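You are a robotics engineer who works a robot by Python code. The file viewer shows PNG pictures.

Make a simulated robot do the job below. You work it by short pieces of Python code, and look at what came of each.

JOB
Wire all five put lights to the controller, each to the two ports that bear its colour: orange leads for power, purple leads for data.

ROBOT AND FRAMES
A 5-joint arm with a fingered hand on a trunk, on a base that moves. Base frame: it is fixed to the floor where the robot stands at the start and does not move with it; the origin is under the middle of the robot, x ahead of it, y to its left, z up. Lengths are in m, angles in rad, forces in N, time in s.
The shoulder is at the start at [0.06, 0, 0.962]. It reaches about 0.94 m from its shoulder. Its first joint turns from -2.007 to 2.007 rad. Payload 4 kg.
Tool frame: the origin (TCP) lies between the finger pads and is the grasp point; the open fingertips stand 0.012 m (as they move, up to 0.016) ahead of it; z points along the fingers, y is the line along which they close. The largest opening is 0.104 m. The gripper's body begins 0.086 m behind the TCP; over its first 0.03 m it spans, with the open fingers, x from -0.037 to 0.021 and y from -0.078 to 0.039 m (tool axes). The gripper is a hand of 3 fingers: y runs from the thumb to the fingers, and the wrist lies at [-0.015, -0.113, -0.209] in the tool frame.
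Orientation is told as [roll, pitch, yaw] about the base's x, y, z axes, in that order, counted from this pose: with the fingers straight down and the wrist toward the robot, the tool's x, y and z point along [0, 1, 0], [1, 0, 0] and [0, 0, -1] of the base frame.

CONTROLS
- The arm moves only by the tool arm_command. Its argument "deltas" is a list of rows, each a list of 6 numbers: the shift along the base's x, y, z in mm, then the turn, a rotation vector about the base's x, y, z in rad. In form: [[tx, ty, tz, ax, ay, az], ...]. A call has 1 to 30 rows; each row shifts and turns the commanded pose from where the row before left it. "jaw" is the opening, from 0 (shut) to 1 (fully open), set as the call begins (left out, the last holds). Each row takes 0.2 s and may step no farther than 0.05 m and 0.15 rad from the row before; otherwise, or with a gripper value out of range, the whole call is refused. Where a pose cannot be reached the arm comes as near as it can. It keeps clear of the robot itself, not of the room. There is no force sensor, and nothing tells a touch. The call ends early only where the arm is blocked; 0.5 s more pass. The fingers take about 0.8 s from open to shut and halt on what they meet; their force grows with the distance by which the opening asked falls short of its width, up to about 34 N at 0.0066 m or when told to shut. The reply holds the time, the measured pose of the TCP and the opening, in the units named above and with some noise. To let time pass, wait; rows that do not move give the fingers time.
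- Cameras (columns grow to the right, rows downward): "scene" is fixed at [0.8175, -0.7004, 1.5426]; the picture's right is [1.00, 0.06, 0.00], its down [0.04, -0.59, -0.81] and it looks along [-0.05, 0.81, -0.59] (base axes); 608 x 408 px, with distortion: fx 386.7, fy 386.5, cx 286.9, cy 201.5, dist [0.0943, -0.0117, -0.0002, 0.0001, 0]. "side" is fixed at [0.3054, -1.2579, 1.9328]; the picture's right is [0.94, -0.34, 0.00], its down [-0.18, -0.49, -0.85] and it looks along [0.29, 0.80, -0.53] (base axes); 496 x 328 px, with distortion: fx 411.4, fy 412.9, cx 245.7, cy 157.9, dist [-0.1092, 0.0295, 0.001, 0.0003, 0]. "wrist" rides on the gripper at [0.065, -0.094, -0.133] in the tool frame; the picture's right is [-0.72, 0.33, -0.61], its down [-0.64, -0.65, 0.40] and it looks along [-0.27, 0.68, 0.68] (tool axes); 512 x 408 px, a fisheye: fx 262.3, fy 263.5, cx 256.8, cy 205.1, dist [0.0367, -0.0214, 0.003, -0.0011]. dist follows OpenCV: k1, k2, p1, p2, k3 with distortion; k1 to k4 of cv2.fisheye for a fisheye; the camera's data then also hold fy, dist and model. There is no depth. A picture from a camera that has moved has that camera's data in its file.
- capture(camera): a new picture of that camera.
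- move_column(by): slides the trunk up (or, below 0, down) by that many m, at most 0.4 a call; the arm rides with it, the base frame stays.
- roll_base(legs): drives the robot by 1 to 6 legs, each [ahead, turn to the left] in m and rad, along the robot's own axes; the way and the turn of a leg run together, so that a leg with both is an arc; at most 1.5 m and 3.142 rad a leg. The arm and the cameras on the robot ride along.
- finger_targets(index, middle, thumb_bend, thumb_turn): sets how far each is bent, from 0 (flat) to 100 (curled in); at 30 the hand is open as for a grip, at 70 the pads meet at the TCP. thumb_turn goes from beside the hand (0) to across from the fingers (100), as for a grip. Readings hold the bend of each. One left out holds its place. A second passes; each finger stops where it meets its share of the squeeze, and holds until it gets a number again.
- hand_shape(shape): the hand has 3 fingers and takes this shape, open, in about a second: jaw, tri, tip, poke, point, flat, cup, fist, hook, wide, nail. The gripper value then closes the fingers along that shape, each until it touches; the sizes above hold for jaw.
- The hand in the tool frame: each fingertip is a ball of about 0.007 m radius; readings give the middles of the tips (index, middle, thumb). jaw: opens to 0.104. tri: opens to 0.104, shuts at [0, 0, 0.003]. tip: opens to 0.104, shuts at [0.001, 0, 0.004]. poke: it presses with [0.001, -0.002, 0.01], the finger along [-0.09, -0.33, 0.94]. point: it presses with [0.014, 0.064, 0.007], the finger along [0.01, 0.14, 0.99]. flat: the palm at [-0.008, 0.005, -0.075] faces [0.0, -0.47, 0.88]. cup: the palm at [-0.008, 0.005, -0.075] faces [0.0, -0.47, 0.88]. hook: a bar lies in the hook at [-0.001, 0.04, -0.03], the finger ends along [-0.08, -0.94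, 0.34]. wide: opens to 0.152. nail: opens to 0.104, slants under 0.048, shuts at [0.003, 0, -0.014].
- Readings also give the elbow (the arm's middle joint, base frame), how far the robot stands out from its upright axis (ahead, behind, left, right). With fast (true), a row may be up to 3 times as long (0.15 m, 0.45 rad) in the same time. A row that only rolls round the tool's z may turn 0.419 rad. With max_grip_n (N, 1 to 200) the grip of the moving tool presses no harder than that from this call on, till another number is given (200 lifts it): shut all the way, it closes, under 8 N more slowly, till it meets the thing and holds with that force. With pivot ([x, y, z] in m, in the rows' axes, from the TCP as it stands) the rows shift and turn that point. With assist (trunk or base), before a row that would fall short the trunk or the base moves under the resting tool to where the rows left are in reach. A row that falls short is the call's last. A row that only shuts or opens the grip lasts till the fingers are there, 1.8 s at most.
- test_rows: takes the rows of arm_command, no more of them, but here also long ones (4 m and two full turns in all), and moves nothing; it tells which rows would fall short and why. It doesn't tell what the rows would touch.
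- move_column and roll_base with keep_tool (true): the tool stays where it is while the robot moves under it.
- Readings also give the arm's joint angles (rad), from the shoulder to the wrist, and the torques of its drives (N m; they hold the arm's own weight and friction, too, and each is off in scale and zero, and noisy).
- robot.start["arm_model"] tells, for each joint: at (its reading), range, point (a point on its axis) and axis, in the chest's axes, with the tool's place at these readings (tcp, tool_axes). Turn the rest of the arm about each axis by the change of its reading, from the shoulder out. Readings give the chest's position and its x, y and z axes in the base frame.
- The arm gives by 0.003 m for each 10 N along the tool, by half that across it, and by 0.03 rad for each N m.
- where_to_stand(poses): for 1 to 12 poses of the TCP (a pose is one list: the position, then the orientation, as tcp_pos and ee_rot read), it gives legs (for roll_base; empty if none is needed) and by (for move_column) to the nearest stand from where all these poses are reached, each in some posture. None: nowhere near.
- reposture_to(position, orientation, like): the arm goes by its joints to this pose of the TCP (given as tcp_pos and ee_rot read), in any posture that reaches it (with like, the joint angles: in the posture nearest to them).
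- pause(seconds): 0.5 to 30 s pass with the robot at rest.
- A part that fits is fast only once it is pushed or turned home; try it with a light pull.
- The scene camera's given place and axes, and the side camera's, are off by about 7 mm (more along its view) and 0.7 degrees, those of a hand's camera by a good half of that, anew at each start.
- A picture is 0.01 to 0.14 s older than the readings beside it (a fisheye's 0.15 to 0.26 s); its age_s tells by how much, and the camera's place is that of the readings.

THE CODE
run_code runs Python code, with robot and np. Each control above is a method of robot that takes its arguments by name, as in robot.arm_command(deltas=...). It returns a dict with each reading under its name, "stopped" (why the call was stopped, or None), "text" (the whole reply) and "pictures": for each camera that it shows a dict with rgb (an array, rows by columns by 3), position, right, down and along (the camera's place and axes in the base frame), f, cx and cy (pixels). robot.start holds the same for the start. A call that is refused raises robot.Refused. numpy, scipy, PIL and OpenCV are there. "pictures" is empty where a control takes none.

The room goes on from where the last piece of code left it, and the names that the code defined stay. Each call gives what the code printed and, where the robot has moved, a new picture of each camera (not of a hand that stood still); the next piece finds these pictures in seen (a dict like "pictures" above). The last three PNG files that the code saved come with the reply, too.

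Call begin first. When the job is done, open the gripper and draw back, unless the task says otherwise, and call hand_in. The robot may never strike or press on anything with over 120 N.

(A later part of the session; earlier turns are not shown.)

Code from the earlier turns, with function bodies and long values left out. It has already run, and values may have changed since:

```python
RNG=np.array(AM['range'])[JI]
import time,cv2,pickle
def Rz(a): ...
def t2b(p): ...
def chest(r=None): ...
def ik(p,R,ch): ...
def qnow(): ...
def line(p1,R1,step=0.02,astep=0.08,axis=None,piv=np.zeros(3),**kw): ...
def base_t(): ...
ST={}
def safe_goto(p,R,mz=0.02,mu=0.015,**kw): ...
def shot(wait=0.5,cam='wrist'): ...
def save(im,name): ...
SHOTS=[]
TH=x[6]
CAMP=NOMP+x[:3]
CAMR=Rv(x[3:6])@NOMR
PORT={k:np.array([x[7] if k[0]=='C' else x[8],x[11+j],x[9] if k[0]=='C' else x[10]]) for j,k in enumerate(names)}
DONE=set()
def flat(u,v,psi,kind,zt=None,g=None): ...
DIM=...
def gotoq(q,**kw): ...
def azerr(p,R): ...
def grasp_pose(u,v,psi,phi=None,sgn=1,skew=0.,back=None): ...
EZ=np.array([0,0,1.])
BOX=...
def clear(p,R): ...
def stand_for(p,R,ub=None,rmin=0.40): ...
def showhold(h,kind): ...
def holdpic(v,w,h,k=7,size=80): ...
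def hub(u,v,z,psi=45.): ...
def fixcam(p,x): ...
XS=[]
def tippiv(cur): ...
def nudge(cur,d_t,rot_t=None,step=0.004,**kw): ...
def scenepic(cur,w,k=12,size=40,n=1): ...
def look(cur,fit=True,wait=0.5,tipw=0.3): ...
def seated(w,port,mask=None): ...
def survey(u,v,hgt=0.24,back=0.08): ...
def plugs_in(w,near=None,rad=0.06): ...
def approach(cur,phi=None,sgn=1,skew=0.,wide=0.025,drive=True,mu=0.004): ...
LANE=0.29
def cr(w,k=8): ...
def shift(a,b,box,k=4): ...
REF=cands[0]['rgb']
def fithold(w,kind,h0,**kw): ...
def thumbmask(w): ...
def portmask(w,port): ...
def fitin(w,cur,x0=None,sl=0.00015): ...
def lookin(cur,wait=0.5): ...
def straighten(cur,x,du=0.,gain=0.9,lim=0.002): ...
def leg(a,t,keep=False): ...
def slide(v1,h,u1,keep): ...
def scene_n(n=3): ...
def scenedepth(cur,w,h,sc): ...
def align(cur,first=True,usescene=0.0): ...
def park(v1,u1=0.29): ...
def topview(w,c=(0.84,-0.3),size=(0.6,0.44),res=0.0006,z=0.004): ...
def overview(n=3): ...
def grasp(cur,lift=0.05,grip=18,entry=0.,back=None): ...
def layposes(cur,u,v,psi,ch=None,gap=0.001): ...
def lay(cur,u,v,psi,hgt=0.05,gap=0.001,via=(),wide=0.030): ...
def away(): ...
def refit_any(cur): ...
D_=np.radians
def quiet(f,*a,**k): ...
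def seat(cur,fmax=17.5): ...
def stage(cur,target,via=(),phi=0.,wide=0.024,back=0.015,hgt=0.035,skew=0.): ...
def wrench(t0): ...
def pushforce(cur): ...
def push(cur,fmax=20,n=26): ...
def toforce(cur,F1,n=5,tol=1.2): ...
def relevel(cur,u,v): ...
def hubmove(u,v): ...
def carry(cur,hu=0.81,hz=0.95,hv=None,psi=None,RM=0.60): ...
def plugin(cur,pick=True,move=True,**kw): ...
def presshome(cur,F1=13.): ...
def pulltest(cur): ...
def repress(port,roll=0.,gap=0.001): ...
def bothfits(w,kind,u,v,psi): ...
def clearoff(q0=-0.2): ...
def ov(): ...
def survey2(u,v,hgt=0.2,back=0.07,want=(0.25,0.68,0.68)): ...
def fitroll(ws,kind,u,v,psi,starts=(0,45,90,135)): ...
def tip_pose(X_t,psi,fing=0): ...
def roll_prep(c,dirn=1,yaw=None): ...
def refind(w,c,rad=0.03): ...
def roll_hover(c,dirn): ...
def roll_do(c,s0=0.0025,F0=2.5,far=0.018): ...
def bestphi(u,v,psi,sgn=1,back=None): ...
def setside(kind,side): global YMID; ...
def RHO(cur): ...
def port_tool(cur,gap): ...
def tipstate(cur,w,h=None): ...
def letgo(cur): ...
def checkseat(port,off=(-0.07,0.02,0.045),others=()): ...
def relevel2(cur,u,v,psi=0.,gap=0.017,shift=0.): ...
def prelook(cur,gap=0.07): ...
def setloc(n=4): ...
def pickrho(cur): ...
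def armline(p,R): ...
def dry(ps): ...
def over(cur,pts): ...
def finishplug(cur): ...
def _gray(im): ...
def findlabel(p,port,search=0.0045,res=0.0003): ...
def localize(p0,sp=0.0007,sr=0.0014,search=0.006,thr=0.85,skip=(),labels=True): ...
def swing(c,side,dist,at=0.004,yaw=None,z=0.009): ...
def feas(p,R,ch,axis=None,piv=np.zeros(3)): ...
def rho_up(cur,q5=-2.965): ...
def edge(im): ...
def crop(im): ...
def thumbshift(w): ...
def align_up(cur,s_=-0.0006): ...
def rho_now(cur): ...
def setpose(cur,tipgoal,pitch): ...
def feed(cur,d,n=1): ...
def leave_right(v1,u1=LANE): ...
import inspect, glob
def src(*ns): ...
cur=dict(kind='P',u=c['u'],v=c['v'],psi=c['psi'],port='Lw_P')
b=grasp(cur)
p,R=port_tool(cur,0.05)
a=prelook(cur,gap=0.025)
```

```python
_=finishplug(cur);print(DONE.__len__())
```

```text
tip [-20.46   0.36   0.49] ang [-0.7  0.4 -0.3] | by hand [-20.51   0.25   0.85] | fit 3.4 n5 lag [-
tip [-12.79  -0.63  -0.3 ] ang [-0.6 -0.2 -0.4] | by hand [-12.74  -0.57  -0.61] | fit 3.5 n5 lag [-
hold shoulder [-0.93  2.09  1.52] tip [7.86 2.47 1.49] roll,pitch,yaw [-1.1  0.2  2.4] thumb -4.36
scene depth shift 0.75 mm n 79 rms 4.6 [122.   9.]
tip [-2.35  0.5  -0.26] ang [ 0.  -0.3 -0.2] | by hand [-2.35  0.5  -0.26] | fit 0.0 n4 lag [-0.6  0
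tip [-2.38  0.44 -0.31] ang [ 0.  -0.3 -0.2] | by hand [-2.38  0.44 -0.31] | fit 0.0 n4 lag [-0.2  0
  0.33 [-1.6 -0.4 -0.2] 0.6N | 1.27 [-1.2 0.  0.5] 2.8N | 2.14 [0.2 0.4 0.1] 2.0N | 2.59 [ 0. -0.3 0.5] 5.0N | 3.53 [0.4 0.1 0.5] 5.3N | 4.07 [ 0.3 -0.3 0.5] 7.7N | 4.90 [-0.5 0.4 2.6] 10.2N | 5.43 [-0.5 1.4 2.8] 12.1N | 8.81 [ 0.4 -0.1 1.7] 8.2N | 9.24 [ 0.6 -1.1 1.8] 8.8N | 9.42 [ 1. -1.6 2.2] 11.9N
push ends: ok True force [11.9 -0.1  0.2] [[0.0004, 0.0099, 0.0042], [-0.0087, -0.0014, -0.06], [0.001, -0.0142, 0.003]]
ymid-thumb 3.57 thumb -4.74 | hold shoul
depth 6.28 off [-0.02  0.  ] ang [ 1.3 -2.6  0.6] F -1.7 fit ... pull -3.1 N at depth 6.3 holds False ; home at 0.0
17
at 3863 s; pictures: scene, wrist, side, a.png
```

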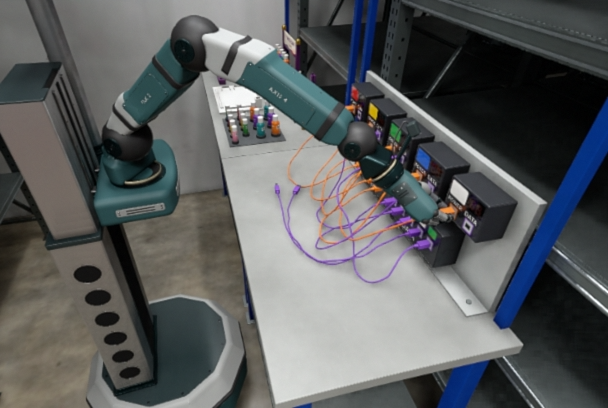

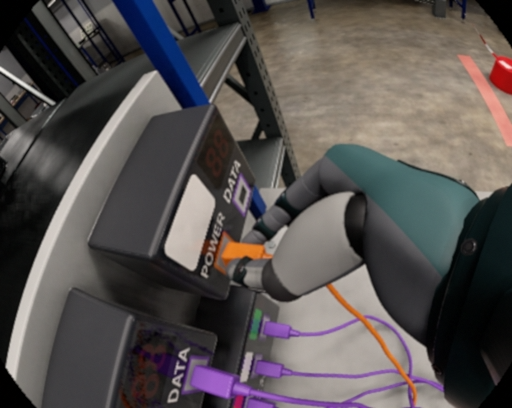

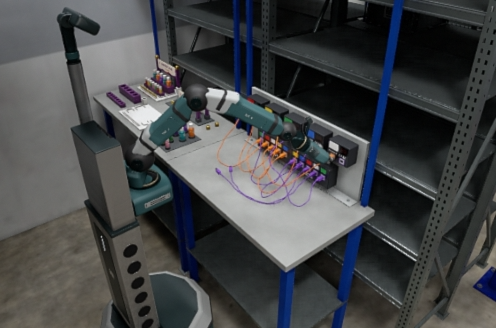

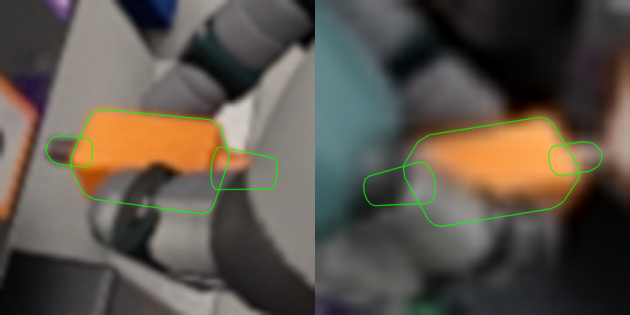

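```python
src('lookin','presshome','toforce','fitin','seated')
w,x,v=lookin(cur)
a=holdpic(v,w,cur['h'],k=5,size=90)[:,:450]
raw=cv2.resize(w['rgb'][215:295,195:275].astype(np.uint8),None,fx=8,fy=8,interpolation=cv2.INTER_CUBIC)
save(a,'a.png');save(raw,'b.png');print(x,ST['r']['fingertips'],wrench(cur['t0']))
```

```text
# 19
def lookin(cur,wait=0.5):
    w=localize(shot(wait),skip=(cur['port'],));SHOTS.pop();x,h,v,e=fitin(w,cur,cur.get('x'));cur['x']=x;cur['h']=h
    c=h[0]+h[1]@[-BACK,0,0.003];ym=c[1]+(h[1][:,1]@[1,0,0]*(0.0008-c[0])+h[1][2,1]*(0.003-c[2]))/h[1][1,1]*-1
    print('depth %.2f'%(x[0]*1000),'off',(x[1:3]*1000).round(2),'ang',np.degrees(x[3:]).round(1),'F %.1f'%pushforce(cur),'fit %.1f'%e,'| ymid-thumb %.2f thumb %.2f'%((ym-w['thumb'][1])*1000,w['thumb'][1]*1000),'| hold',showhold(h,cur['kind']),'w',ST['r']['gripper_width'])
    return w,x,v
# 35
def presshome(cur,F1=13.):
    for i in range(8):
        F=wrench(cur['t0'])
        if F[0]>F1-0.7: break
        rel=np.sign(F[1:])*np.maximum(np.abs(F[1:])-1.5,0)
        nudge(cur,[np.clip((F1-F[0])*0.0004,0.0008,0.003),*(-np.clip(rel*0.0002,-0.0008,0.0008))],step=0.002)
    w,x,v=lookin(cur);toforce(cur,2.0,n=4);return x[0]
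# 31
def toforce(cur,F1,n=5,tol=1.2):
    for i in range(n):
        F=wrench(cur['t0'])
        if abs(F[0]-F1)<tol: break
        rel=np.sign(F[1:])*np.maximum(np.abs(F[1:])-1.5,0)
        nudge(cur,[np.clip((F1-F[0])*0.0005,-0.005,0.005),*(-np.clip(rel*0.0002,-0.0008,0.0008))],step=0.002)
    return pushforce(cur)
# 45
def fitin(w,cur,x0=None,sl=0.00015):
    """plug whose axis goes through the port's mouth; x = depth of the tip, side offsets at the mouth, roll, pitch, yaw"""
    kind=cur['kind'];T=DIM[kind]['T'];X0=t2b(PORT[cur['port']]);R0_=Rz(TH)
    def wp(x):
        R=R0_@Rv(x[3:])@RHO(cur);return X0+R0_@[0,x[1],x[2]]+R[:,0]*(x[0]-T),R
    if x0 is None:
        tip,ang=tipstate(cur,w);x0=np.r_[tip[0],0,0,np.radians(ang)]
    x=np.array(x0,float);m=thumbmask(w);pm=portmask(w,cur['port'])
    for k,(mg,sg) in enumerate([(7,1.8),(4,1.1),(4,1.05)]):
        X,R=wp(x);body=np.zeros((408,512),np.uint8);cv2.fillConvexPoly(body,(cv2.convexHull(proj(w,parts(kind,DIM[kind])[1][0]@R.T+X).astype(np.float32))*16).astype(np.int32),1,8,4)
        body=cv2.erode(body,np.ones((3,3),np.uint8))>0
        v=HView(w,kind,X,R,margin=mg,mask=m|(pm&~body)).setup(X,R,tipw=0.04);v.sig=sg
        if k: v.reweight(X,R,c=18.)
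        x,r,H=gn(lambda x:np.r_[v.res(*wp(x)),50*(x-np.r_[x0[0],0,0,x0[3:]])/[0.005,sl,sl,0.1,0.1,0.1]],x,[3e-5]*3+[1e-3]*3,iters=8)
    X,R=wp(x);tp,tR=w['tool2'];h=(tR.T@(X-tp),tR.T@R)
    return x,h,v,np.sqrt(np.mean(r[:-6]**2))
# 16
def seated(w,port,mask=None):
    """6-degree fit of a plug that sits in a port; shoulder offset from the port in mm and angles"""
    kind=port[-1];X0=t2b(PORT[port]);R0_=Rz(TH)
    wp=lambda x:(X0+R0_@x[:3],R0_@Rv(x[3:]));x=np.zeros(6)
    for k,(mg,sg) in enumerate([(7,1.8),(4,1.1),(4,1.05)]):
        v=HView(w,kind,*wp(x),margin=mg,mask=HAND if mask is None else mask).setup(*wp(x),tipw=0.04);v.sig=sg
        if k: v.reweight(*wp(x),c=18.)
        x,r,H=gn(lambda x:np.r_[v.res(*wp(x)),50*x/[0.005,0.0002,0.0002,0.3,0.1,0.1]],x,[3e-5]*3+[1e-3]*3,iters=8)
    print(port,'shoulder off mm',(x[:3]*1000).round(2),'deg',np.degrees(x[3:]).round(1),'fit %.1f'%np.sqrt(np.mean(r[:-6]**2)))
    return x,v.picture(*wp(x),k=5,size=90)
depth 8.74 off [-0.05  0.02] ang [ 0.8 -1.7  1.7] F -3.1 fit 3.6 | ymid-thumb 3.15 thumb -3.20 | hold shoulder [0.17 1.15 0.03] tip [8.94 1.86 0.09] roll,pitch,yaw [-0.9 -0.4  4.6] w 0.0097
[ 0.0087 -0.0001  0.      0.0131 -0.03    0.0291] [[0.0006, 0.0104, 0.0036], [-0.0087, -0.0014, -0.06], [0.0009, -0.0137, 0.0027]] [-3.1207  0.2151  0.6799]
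at 3863 s; pictures: scene, wrist, side, a.png, b.png
```

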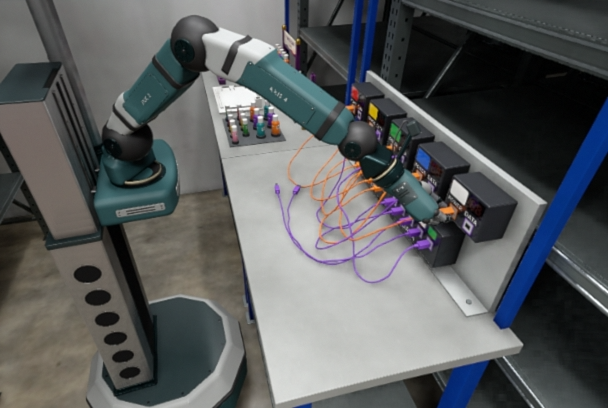

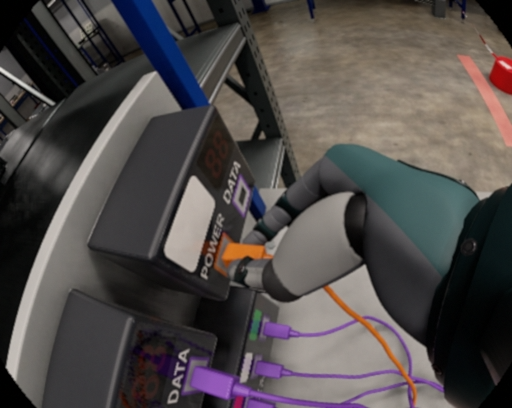

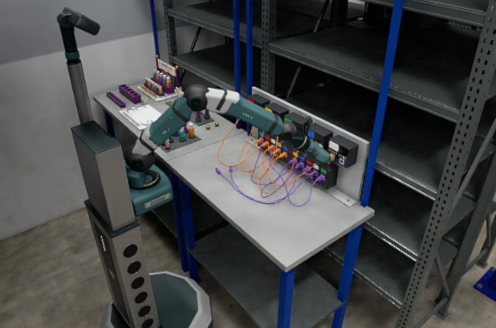

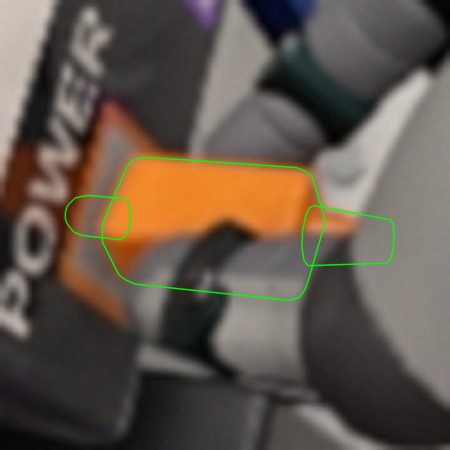

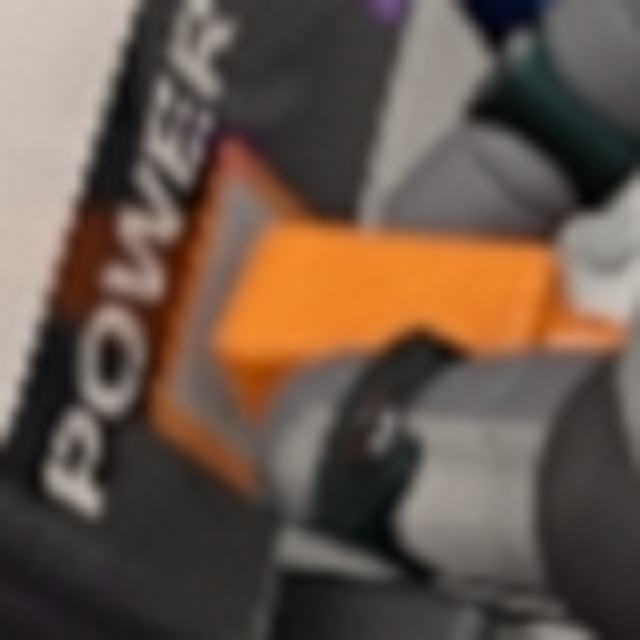

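```python
w,x,v=lookin(cur);w,x2,v=lookin(cur)
if min(x[0],x2[0])>0.0078:
    d=presshome(cur);print('home at',d)
    b=letgo(cur);save(b,'a.png')
    pickle.dump(dict(DONE=DONE,PORT=PORT,TH=TH,CAMP=CAMP,CAMR=CAMR,XS=XS,REF=REF),open('state.pkl','wb'))
    w=localize(shot());SHOTS.pop()
    for p_ in ['Lw_P','Lb_D','Lb_P']: _=seated(w,p_)
print(len(DONE))
```

```text
depth 8.76 off [-0.03  0.01] ang [ 0.8 -1.2  0.6] F -3.2 fit 3.6 | ymid-thumb 3.12 thumb -3.19 | hold shoulder [0.22 0.82 0.02] tip [9.   1.35 0.07] roll,pitch,yaw [-0.9 -0.3  3.4] w 0.0096
depth 8.71 off [-0.03  0.02] ang [ 0.5 -1.1  0.4] F -3.1 fit 3.8 | ymid-thumb 3.09 thumb -3.19 | hold shoulder [0.22 0.79 0.03] tip [9.   1.29 0.06] roll,pitch,yaw [-1.1 -0.2  3.2] w 0.0096
depth 8.88 off [-0.05  0.02] ang [ 0.6 -1.3  3.5] F 13.7 fit 3.4 | ymid-thumb 3.06 thumb -2.92 | hold shoulder [-2.3   1.15 -0.35] tip [ 6.45  2.11 -0.44] roll,pitch,yaw [-1.3  0.5  6.3] w 0.0093
home at 0.008877714002433854
Lw_P shoulder off mm [-0.41 -0.17  0.05] deg [18.2  0.3  0.5] fit 4.4
Lw_P shoulder off mm [-0.38 -0.14  0.04] deg [18.1  0.1  0.6] fit 4.0
Lb_D shoulder off mm [-0.36  0.04  0.01] deg [ 0.1  0.1 -0.3] fit 3.1
Traceback (most recent call last):
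  File "code214", line 7, in <module>
    for p_ in ['Lw_P','Lb_D','Lb_P']: _=seated(w,p_)
                                        ~~~~~~^^^^^^
  File "code2", line 13, in ray
    n=n.reshape(-1,2); d=np.c_[n,np.ones(len(n))]@camR(p).T
      ^^^^^^^^^
AttributeError: 'NoneType' object has no attribute 'reshape'
at 3874 s; pictures: scene, wrist, side, a.png
```

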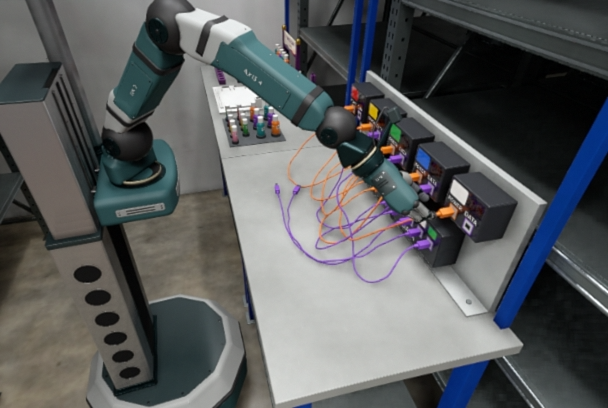

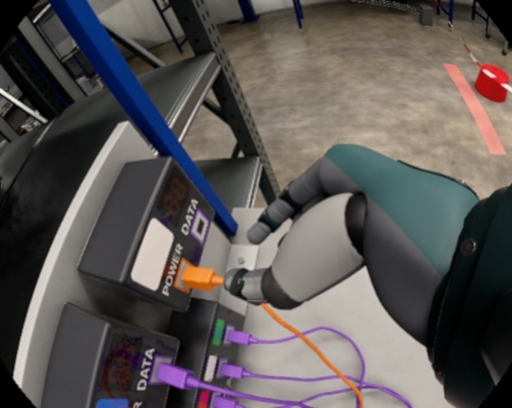

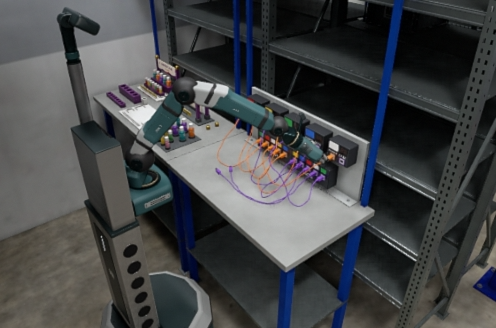

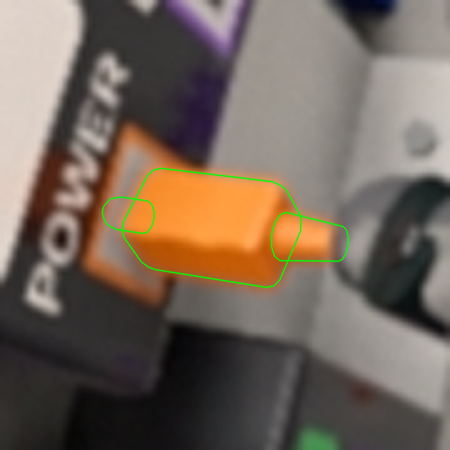

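```python
pc,Rc=ST['cmd']
line(pc+t2b([-0.05,0.02,0.07]),Rc,step=0.012)
pc,Rc=ST['cmd']
line(pc+t2b([-0.10,0.06,0.05]),Rc,step=0.025)
gotoq([0.0,0.05,1.75,1.1,1.0])
ov()
w=survey(0.79,0.04,hgt=0.27,back=0.10)
P=plugs_in(w,(0.81,0.05),0.1)
save(topview(w,c=(0.84,-0.08),size=(0.6,0.4)),'a.png')
```

```text
look q [ 0.3097 -0.072   2.4856  0.8009  0.5356] cam [0.6979 0.0304 1.1272] dist 0.293 dir [0.2846 0.7588 0.5859] clear [0.09  0.327]
D u 0.8443 v 0.0462 psi 56.2 fit 4.1
D u 0.7822 v 0.0671 psi 81.0 fit 3.8
at 3884 s; pictures: scene, wrist, side, o.png, s.png, a.png
```

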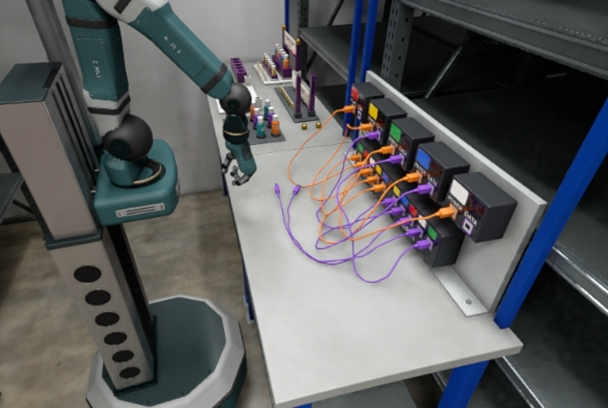

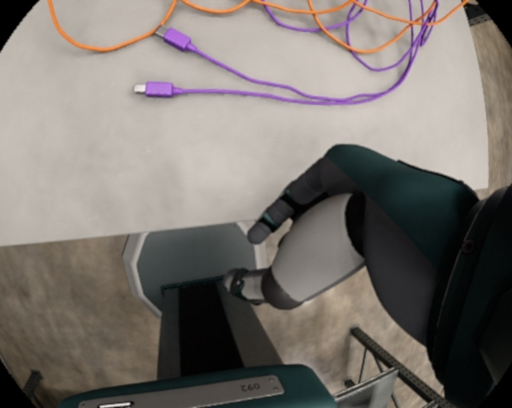

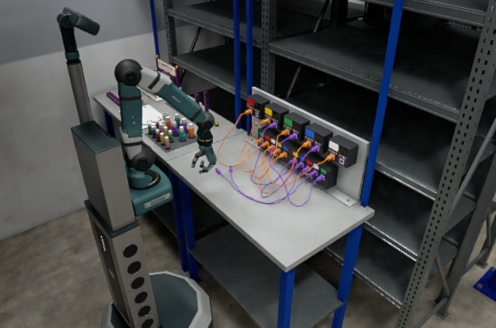

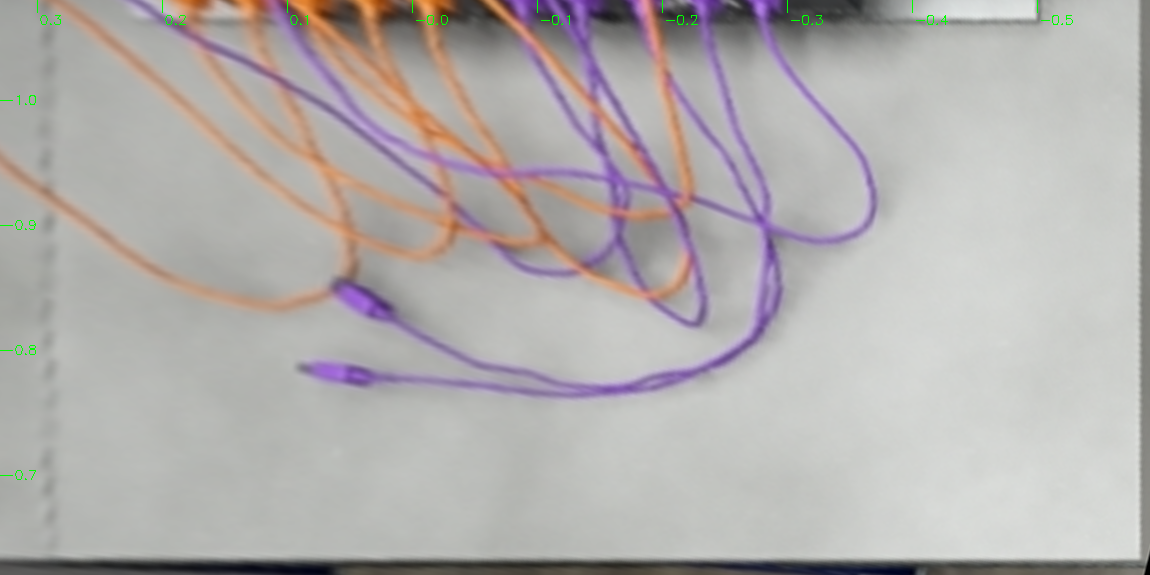

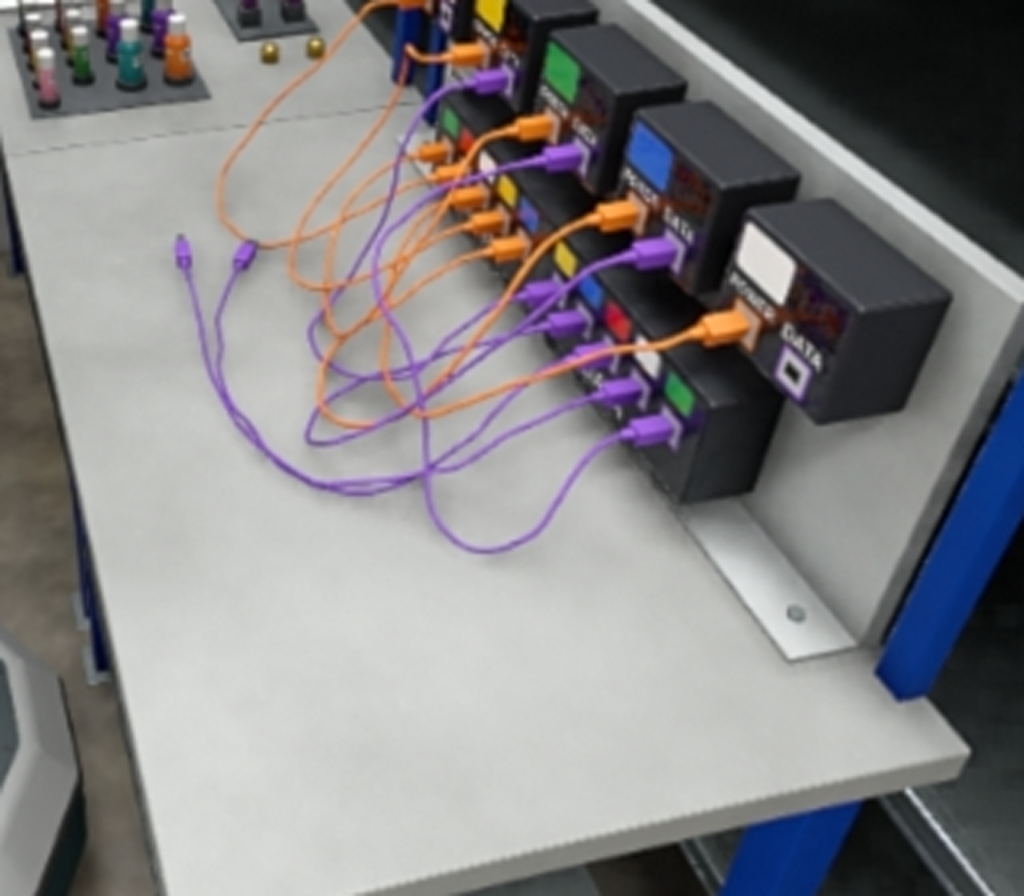

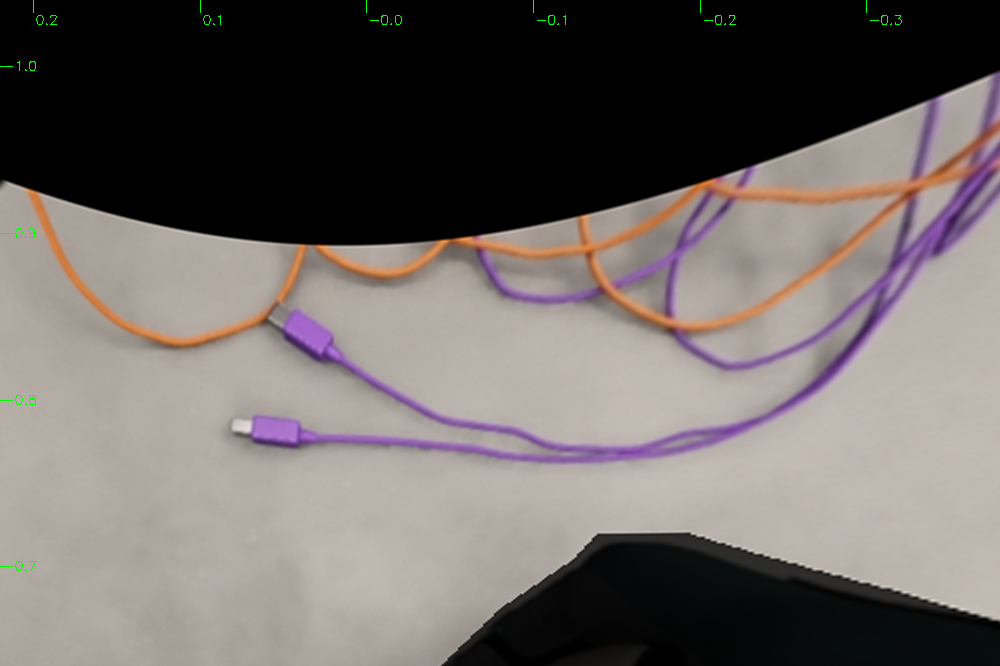

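```python
src('rho_up','align_up','rho_now','setside','RHO','look','nudge','tipstate','thumbmask')
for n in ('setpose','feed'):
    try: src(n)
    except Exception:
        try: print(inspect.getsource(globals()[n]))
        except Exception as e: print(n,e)
for c in P:
    r_,im=bothfits(w,'D',c['u'],c['v'],c['psi'])
```

```text
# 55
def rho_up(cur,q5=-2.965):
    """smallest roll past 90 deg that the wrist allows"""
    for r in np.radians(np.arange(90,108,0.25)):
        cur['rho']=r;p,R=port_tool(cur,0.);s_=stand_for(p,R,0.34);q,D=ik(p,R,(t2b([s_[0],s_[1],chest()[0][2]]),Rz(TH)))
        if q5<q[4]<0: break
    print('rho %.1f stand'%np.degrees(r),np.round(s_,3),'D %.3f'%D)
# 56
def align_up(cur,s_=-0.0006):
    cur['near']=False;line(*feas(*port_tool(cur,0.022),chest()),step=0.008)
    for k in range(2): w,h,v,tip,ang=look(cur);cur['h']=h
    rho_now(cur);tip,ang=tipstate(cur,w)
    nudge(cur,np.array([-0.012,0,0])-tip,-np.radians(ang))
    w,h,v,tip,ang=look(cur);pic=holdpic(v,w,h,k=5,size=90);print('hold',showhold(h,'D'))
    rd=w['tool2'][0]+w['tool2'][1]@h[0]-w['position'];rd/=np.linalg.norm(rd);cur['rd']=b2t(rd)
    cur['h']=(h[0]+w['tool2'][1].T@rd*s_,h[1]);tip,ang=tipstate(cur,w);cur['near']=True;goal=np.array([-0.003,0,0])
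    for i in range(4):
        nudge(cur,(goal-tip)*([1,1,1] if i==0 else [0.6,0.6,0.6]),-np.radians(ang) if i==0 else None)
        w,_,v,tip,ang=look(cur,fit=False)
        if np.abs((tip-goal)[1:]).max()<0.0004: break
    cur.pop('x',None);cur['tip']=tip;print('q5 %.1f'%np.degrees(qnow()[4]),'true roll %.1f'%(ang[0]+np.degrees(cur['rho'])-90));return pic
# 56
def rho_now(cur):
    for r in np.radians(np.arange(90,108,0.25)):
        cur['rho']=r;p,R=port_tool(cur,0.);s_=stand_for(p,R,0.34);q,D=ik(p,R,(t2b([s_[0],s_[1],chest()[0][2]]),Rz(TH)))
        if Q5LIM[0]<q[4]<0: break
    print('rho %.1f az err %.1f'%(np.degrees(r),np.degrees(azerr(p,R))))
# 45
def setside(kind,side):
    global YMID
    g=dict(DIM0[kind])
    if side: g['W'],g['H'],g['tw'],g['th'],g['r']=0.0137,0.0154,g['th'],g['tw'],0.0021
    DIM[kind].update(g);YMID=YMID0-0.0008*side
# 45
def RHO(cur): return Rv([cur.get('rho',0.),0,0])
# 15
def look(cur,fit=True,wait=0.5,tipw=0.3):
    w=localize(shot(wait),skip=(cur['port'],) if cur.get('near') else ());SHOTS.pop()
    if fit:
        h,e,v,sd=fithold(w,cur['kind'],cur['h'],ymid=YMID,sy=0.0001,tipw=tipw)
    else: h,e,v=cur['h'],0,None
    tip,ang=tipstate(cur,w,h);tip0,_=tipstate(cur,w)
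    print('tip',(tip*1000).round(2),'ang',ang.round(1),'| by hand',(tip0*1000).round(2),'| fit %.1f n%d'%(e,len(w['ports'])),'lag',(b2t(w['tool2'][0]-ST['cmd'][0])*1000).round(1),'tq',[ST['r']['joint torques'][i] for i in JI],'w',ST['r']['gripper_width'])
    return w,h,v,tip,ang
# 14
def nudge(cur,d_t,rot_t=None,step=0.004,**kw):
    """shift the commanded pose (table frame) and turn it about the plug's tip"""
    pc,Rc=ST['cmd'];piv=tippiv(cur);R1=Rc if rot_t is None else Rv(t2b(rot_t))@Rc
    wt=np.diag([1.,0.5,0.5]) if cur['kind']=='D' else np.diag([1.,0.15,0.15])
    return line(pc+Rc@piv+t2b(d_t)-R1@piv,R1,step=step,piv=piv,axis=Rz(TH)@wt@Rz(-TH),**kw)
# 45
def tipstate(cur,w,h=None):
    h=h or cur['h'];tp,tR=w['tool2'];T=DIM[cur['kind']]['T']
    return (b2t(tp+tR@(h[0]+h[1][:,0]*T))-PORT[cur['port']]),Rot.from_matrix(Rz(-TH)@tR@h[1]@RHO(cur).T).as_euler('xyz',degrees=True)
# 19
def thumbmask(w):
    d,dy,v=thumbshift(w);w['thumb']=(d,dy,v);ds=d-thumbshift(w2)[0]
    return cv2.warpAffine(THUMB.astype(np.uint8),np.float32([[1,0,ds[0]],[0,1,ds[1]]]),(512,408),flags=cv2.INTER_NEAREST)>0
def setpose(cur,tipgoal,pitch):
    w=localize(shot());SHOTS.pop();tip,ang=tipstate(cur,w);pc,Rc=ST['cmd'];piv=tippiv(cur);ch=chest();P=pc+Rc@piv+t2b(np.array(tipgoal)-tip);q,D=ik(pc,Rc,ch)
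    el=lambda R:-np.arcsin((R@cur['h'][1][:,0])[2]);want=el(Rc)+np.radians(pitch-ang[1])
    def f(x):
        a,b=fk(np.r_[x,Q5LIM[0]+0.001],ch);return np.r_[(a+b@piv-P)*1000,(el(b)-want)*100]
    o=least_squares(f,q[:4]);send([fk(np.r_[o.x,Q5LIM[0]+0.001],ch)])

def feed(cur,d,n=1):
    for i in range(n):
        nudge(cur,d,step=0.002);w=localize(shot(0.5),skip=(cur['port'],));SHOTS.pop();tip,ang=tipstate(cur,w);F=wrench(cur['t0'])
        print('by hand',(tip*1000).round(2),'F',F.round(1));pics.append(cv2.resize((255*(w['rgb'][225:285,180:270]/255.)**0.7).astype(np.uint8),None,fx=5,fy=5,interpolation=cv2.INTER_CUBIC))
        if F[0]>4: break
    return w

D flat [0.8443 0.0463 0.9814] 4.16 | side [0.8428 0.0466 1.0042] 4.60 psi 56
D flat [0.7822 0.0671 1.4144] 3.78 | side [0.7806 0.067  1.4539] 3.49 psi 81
at 3884 s; pictures: none, as the robot has not moved
```

```python
src('nominal_hold')
setside('D',1)
cur=dict(kind='D',u=0.7806,v=0.067,psi=1.4539,port='Lw_D')
for ph in (50,53,55):
    p,R=grasp_pose(cur['u'],cur['v'],cur['psi'],D_(ph));W,az=armline(p,R);print(ph,W.round(3),np.degrees(az).round(1),np.round(stand_for(p,R,rmin=0.38),3))
for ph in (53,55,57):
    p,R=grasp_pose(0,0,0,D_(ph));X,Rp=flat(0,0,0,'D');cur['h']=(R.T@(X-p),R.T@Rp)
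    rho_up(cur,-2.975);p,R=port_tool(cur,0);W,az=armline(p,R);print(ph,W.round(3),np.degrees(az).round(1),clear(p,R))
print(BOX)
```

```text
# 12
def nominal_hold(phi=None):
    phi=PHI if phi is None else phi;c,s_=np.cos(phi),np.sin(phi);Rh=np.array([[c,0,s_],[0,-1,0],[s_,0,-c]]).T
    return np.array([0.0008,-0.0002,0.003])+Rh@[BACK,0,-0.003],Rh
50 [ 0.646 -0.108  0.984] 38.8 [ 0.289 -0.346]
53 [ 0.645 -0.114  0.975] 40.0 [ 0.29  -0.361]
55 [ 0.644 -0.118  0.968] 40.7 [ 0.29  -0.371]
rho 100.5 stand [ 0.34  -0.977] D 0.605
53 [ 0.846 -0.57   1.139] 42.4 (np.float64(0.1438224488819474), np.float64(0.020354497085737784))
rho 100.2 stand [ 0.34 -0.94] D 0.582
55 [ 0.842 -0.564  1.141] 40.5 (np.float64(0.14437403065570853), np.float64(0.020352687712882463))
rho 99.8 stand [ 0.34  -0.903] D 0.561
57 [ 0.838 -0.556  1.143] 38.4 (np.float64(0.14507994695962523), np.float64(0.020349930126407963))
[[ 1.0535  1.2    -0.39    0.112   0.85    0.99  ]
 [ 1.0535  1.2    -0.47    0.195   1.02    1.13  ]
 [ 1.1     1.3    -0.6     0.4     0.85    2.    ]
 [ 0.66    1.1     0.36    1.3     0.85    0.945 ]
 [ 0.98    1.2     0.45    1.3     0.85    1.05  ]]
at 3884 s; pictures: none, as the robot has not moved
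```

```python
cur=dict(kind='D',u=0.7806,v=0.067,psi=1.4539,port='Lw_D')
setside('D',1)
a=approach(cur,phi=D_(55))
w=localize(shot());SHOTS.pop()
r_,im=bothfits(w,'D',cur['u'],cur['v'],cur['psi']);setside('D',1)
save(a,'a.png');print(DIM['D'])
```

```text
stand [ 0.2912 -0.3722 -0.0061] wanted 0.290 -0.371 az err deg 0.39
hover fit [0.7822 0.0679 1.4338] psi 82.2 e 3.3 moved mm [1.6 0.9]
D flat [0.7836 0.0698 1.4498] 3.67 | side [0.7822 0.068  1.4346] 3.26 psi 83
{'L': 0.028, 'W': 0.0137, 'H': 0.0154, 'T': 0.012, 'tw': 0.0078, 'th': 0.0123, 'B': 0.0108, 'b0': 0.004, 'b1': 0.0029, 'r': 0.0021}
at 3908 s; pictures: scene, wrist, side, a.png
```

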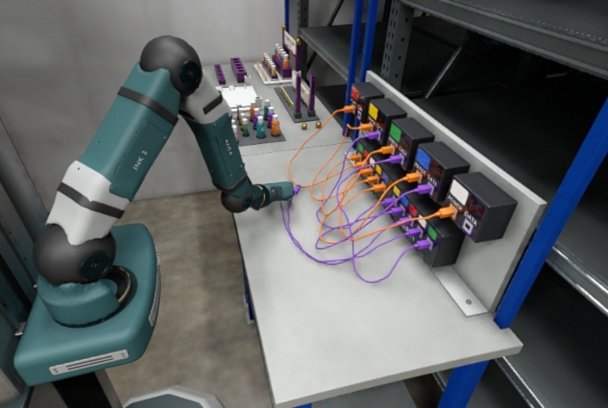

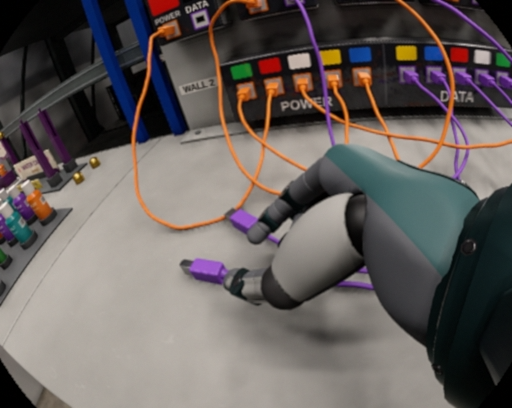

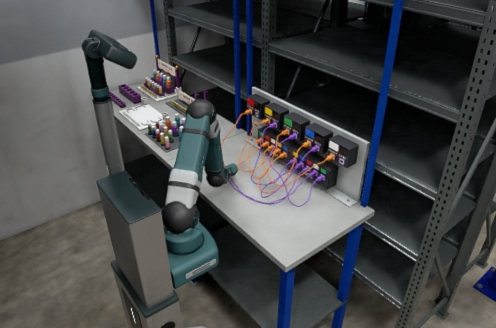

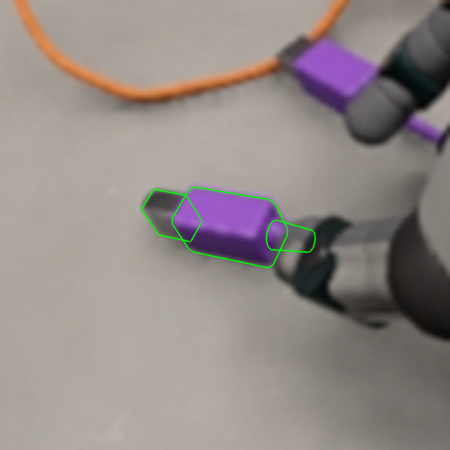

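```python
b=grasp(cur);save(b,'a.png')
hub(0.735,0.03,1.03,90.)
s=scene_n(2)['rgb'].astype(np.uint8)
save(cv2.resize(s[110:330,220:500],None,fx=3.6,fy=3.6,interpolation=cv2.INTER_CUBIC),'s.png')
```

```text
yaw left over 0.6
before closing: off mm [0.1 0.2 3.3] [-0.3 -1.2 -0.1] w 0.0261 tq [-0.45, -17.7, -4.18, -0.93, 0.0]
held width 0.0128 [[0.0017, 0.0086, 0.0037], [-0.0075, -0.0035, -0.0593], [0.0012, -0.0153, 0.0013]]
hold shoulder [0.06 2.93 1.26] tip [12.03  2.92  0.49] roll,pitch,yaw [-1.9  3.7 -0.1] fit 4.4
at 3922 s; pictures: scene, wrist, side, a.png, s.png
```

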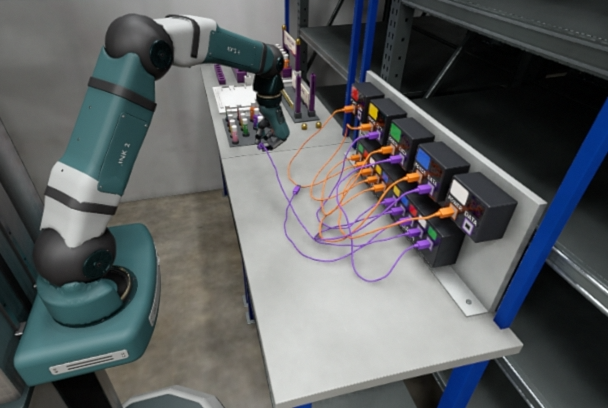

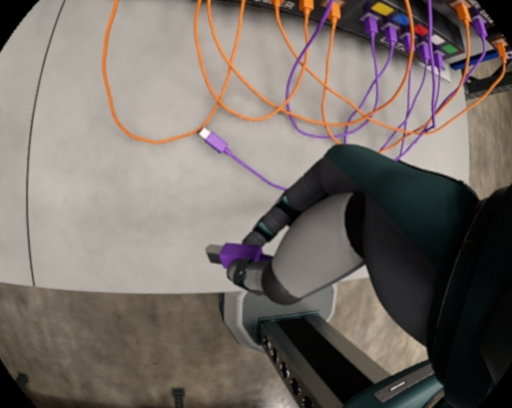

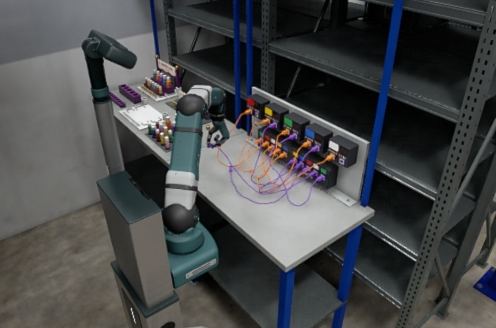

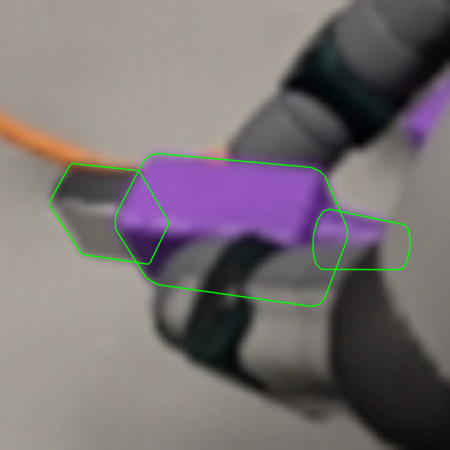

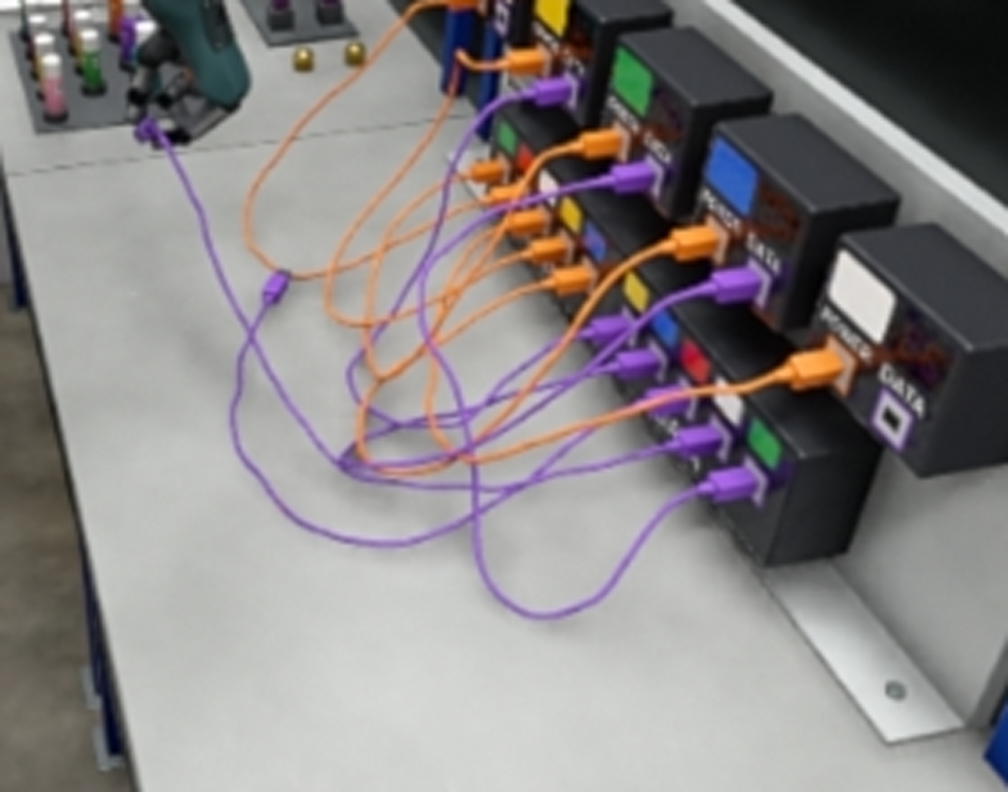

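```python
hub(0.72,-0.15,1.08,150.);hub(0.74,-0.38,1.06,205.)
w=localize(shot());SHOTS.pop()
h,e,v,sd=fithold(w,'D',cur['h'],sy=0.0001,tipw=0.3);print(showhold(h,'D'),e,ST['r']['fingertips'])
save(holdpic(v,w,h,k=5,size=90)[:,:450],'a.png')
s=scene_n(2)['rgb'].astype(np.uint8)
save(cv2.resize(s[110:330,220:500],None,fx=3.6,fy=3.6,interpolation=cv2.INTER_CUBIC),'s.png');print(qnow())
```

```text
shoulder [1.56 3.26 2.58] tip [13.56  3.21  3.02] roll,pitch,yaw [ 4.1 -2.1 -0.3] 4.208571422835323 [[0.0014, 0.0091, 0.0038], [-0.0075, -0.0035, -0.0593], [0.0005, -0.0154, 0.0015]]
[-0.073  0.133  1.932  1.075 -1.265]
at 3935 s; pictures: scene, wrist, side, a.png, s.png
```

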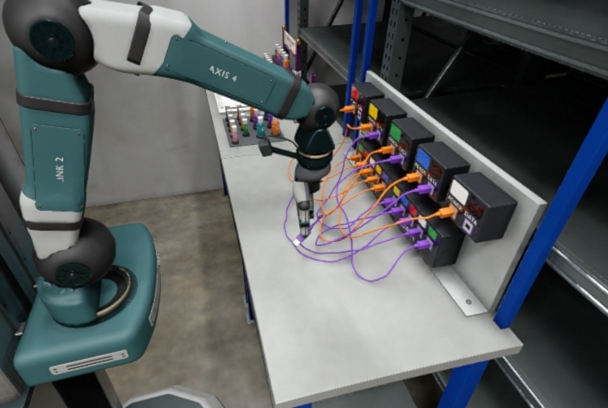

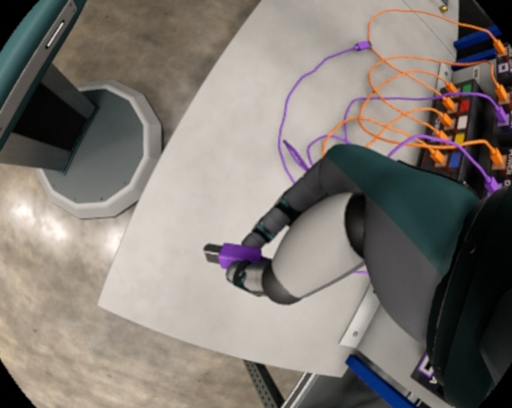

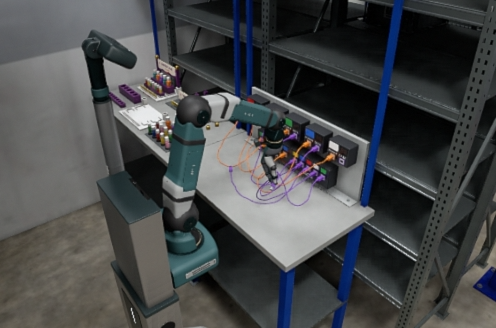

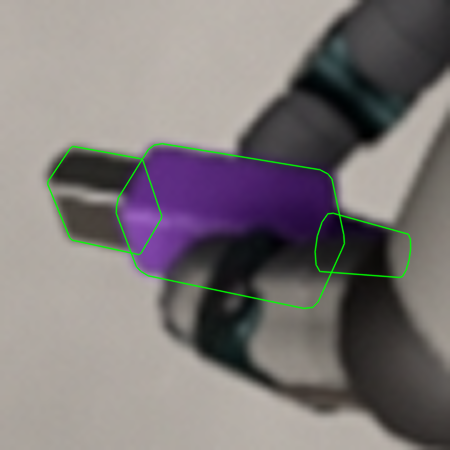

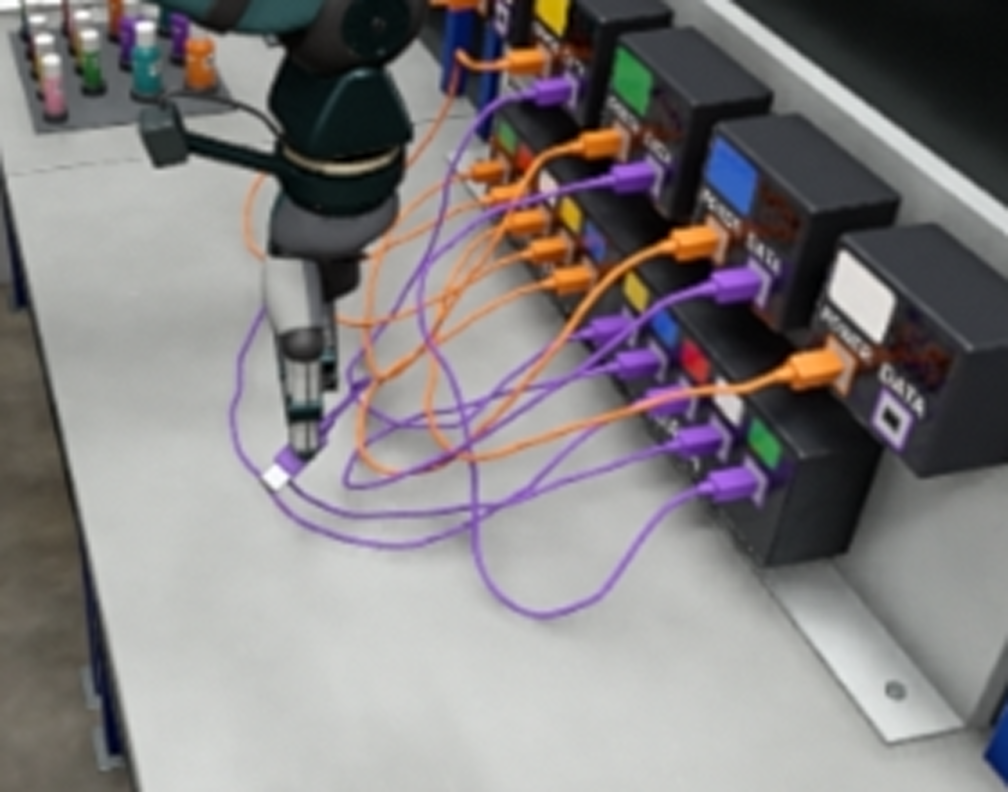

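```python
h_first=cur['h']
slide(-0.62,np.pi/2,LANE,True);print(base_t(),qnow())
hubmove(0.715,-0.52)
w=localize(shot());SHOTS.pop()
for sh in (False,True):
    SHADE[0]=sh
    h,e,v,sd=fithold(w,'D',cur['h'],sy=0.0001,tipw=0.3);print(sh,showhold(h,'D'),e)
SHADE[0]=False
save(holdpic(v,w,h,k=5,size=90)[:,:450],'a.png')
for hh in (h_first,h):
    cur['h']=hh;rho_up(cur,-2.975)
print(qnow(),ik(*ST['cmd'],chest())[1])
```

```text
[ 0.2813 -0.6224  1.5429] [ 1.114  0.449  1.492  1.201 -0.904]
False shoulder [1.84 2.47 3.4 ] tip [13.83  2.21  3.79] roll,pitch,yaw [ 5.9 -1.9 -1.2] 4.349919129627602
True shoulder [1.62 2.71 3.59] tip [13.61  2.6   4.12] roll,pitch,yaw [ 5.1 -2.5 -0.5] 3.4757906403588597
rho 98.0 stand [ 0.34  -0.907] D 0.564
rho 106.5 stand [ 0.34  -1.021] D 0.633
[ 1.384  0.255  1.772  1.115 -1.175] 0.4969894444388731
at 3957 s; pictures: scene, wrist, side, a.png
```

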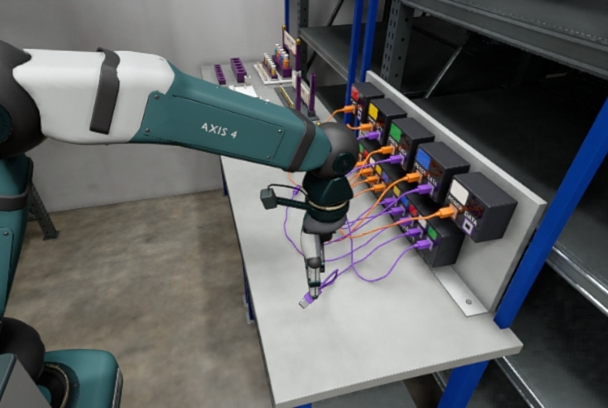

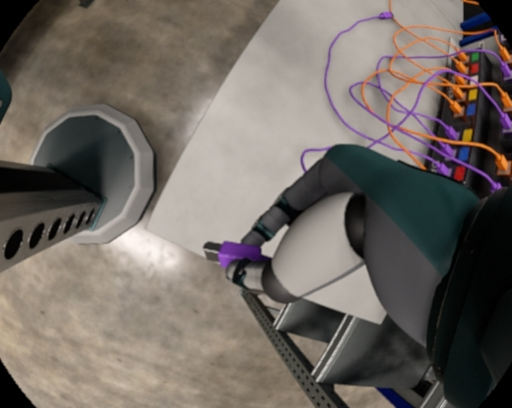

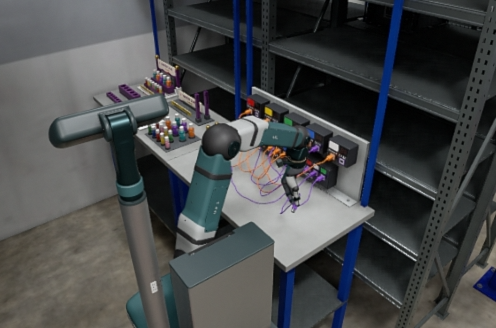

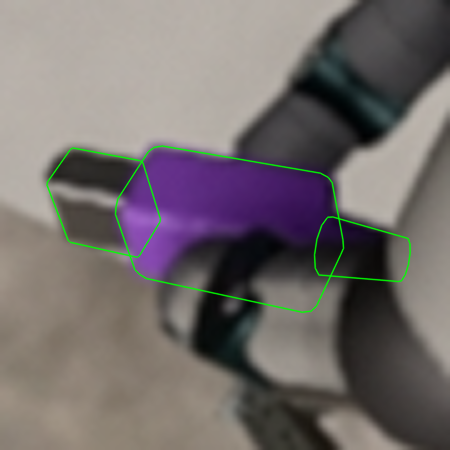

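```python
print(RNG, robot.start['arm_model'])
for r_ in range(60,112,4):
    cur['rho']=D_(r_);p,R=port_tool(cur,0.);s_=stand_for(p,R,0.34);q,D=ik(p,R,(t2b([s_[0],s_[1],chest()[0][2]]),Rz(TH)));print(r_,np.round(s_,3),q.round(2),round(D,3))
```

```text
[[-1.9548  1.9548]
 [-0.3142  2.7053]
 [ 0.0349  2.5656]
 [-2.0071  2.0071]
 [-3.002   3.002 ]] {'at': [-0.61837, 0.04328, 0.0, 1.31144, 0.0, 1.1411, 0.01501], 'range': [[-1.95477, 1.95477], [-0.31416, 2.70526], [0.0, 0.0], [0.03491, 2.56563], [0.0, 0.0], [-2.00713, 2.00713], [-3.00197, 3.00197]], 'point': [[0.06, -0.0001, -0.0999], [0.06, -0.0001, 0.0001], [0.0636, 0.0024, 0.1018], [0.1024, 0.03, 0.3375], [0.1862, 0.0896, 0.3983], [0.3781, 0.2262, 0.45], [0.4124, 0.2506, 0.3941]], 'axis': [[0.0, 0.0001, -1.0], [-0.5797, 0.8148, 0.0001], [0.0, 0.0, 0.0], [-0.5797, 0.8148, 0.0001], [0.0, 0.0, 0.0], [-0.5797, 0.8148, 0.0001], [0.4903, 0.3489, -0.7986]], 'slides': [False, False, False, False, False, False, False], 'tcp': [0.4616, 0.3048, 0.2409], 'tool_axes': [[-0.5699, 0.8217, 0.0091], [0.8217, 0.5699, -0.0001], [-0.0053, 0.0075, -1.0]]}
60 [ 0.34  -0.525] [-0.12  0.35  1.9   0.21  2.34] 0.465
64 [ 0.34  -0.575] [-0.2   0.37  1.88  0.2   2.45] 0.471
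68 [ 0.34  -0.625] [-0.28  0.4   1.85  0.19  2.56] 0.479
72 [ 0.34  -0.673] [-0.36  0.44  1.8   0.17  2.66] 0.49
76 [ 0.34  -0.721] [-0.43  0.48  1.75  0.16  2.76] 0.503
80 [ 0.34  -0.767] [-0.5   0.53  1.69  0.14  2.85] 0.517
84 [ 0.34  -0.811] [-0.55  0.59  1.62  0.12  2.93] 0.534
88 [ 0.34  -0.854] [-0.61  0.65  1.54  0.1   3.01] 0.551
92 [ 0.34  -0.894] [-0.65  0.71  1.45  0.08  3.08] 0.569
96 [ 0.34  -0.932] [-0.69  0.77  1.36  0.07 -3.13] 0.587
100 [ 0.34  -0.968] [-0.73  0.84  1.26  0.05 -3.07] 0.605
104 [ 0.34  -1.002] [-0.76  0.91  1.16  0.04 -3.01] 0.622
108 [ 0.34  -1.032] [-0.79  0.99  1.04  0.02 -2.95] 0.639
at 3957 s; pictures: none, as the robot has not moved
```

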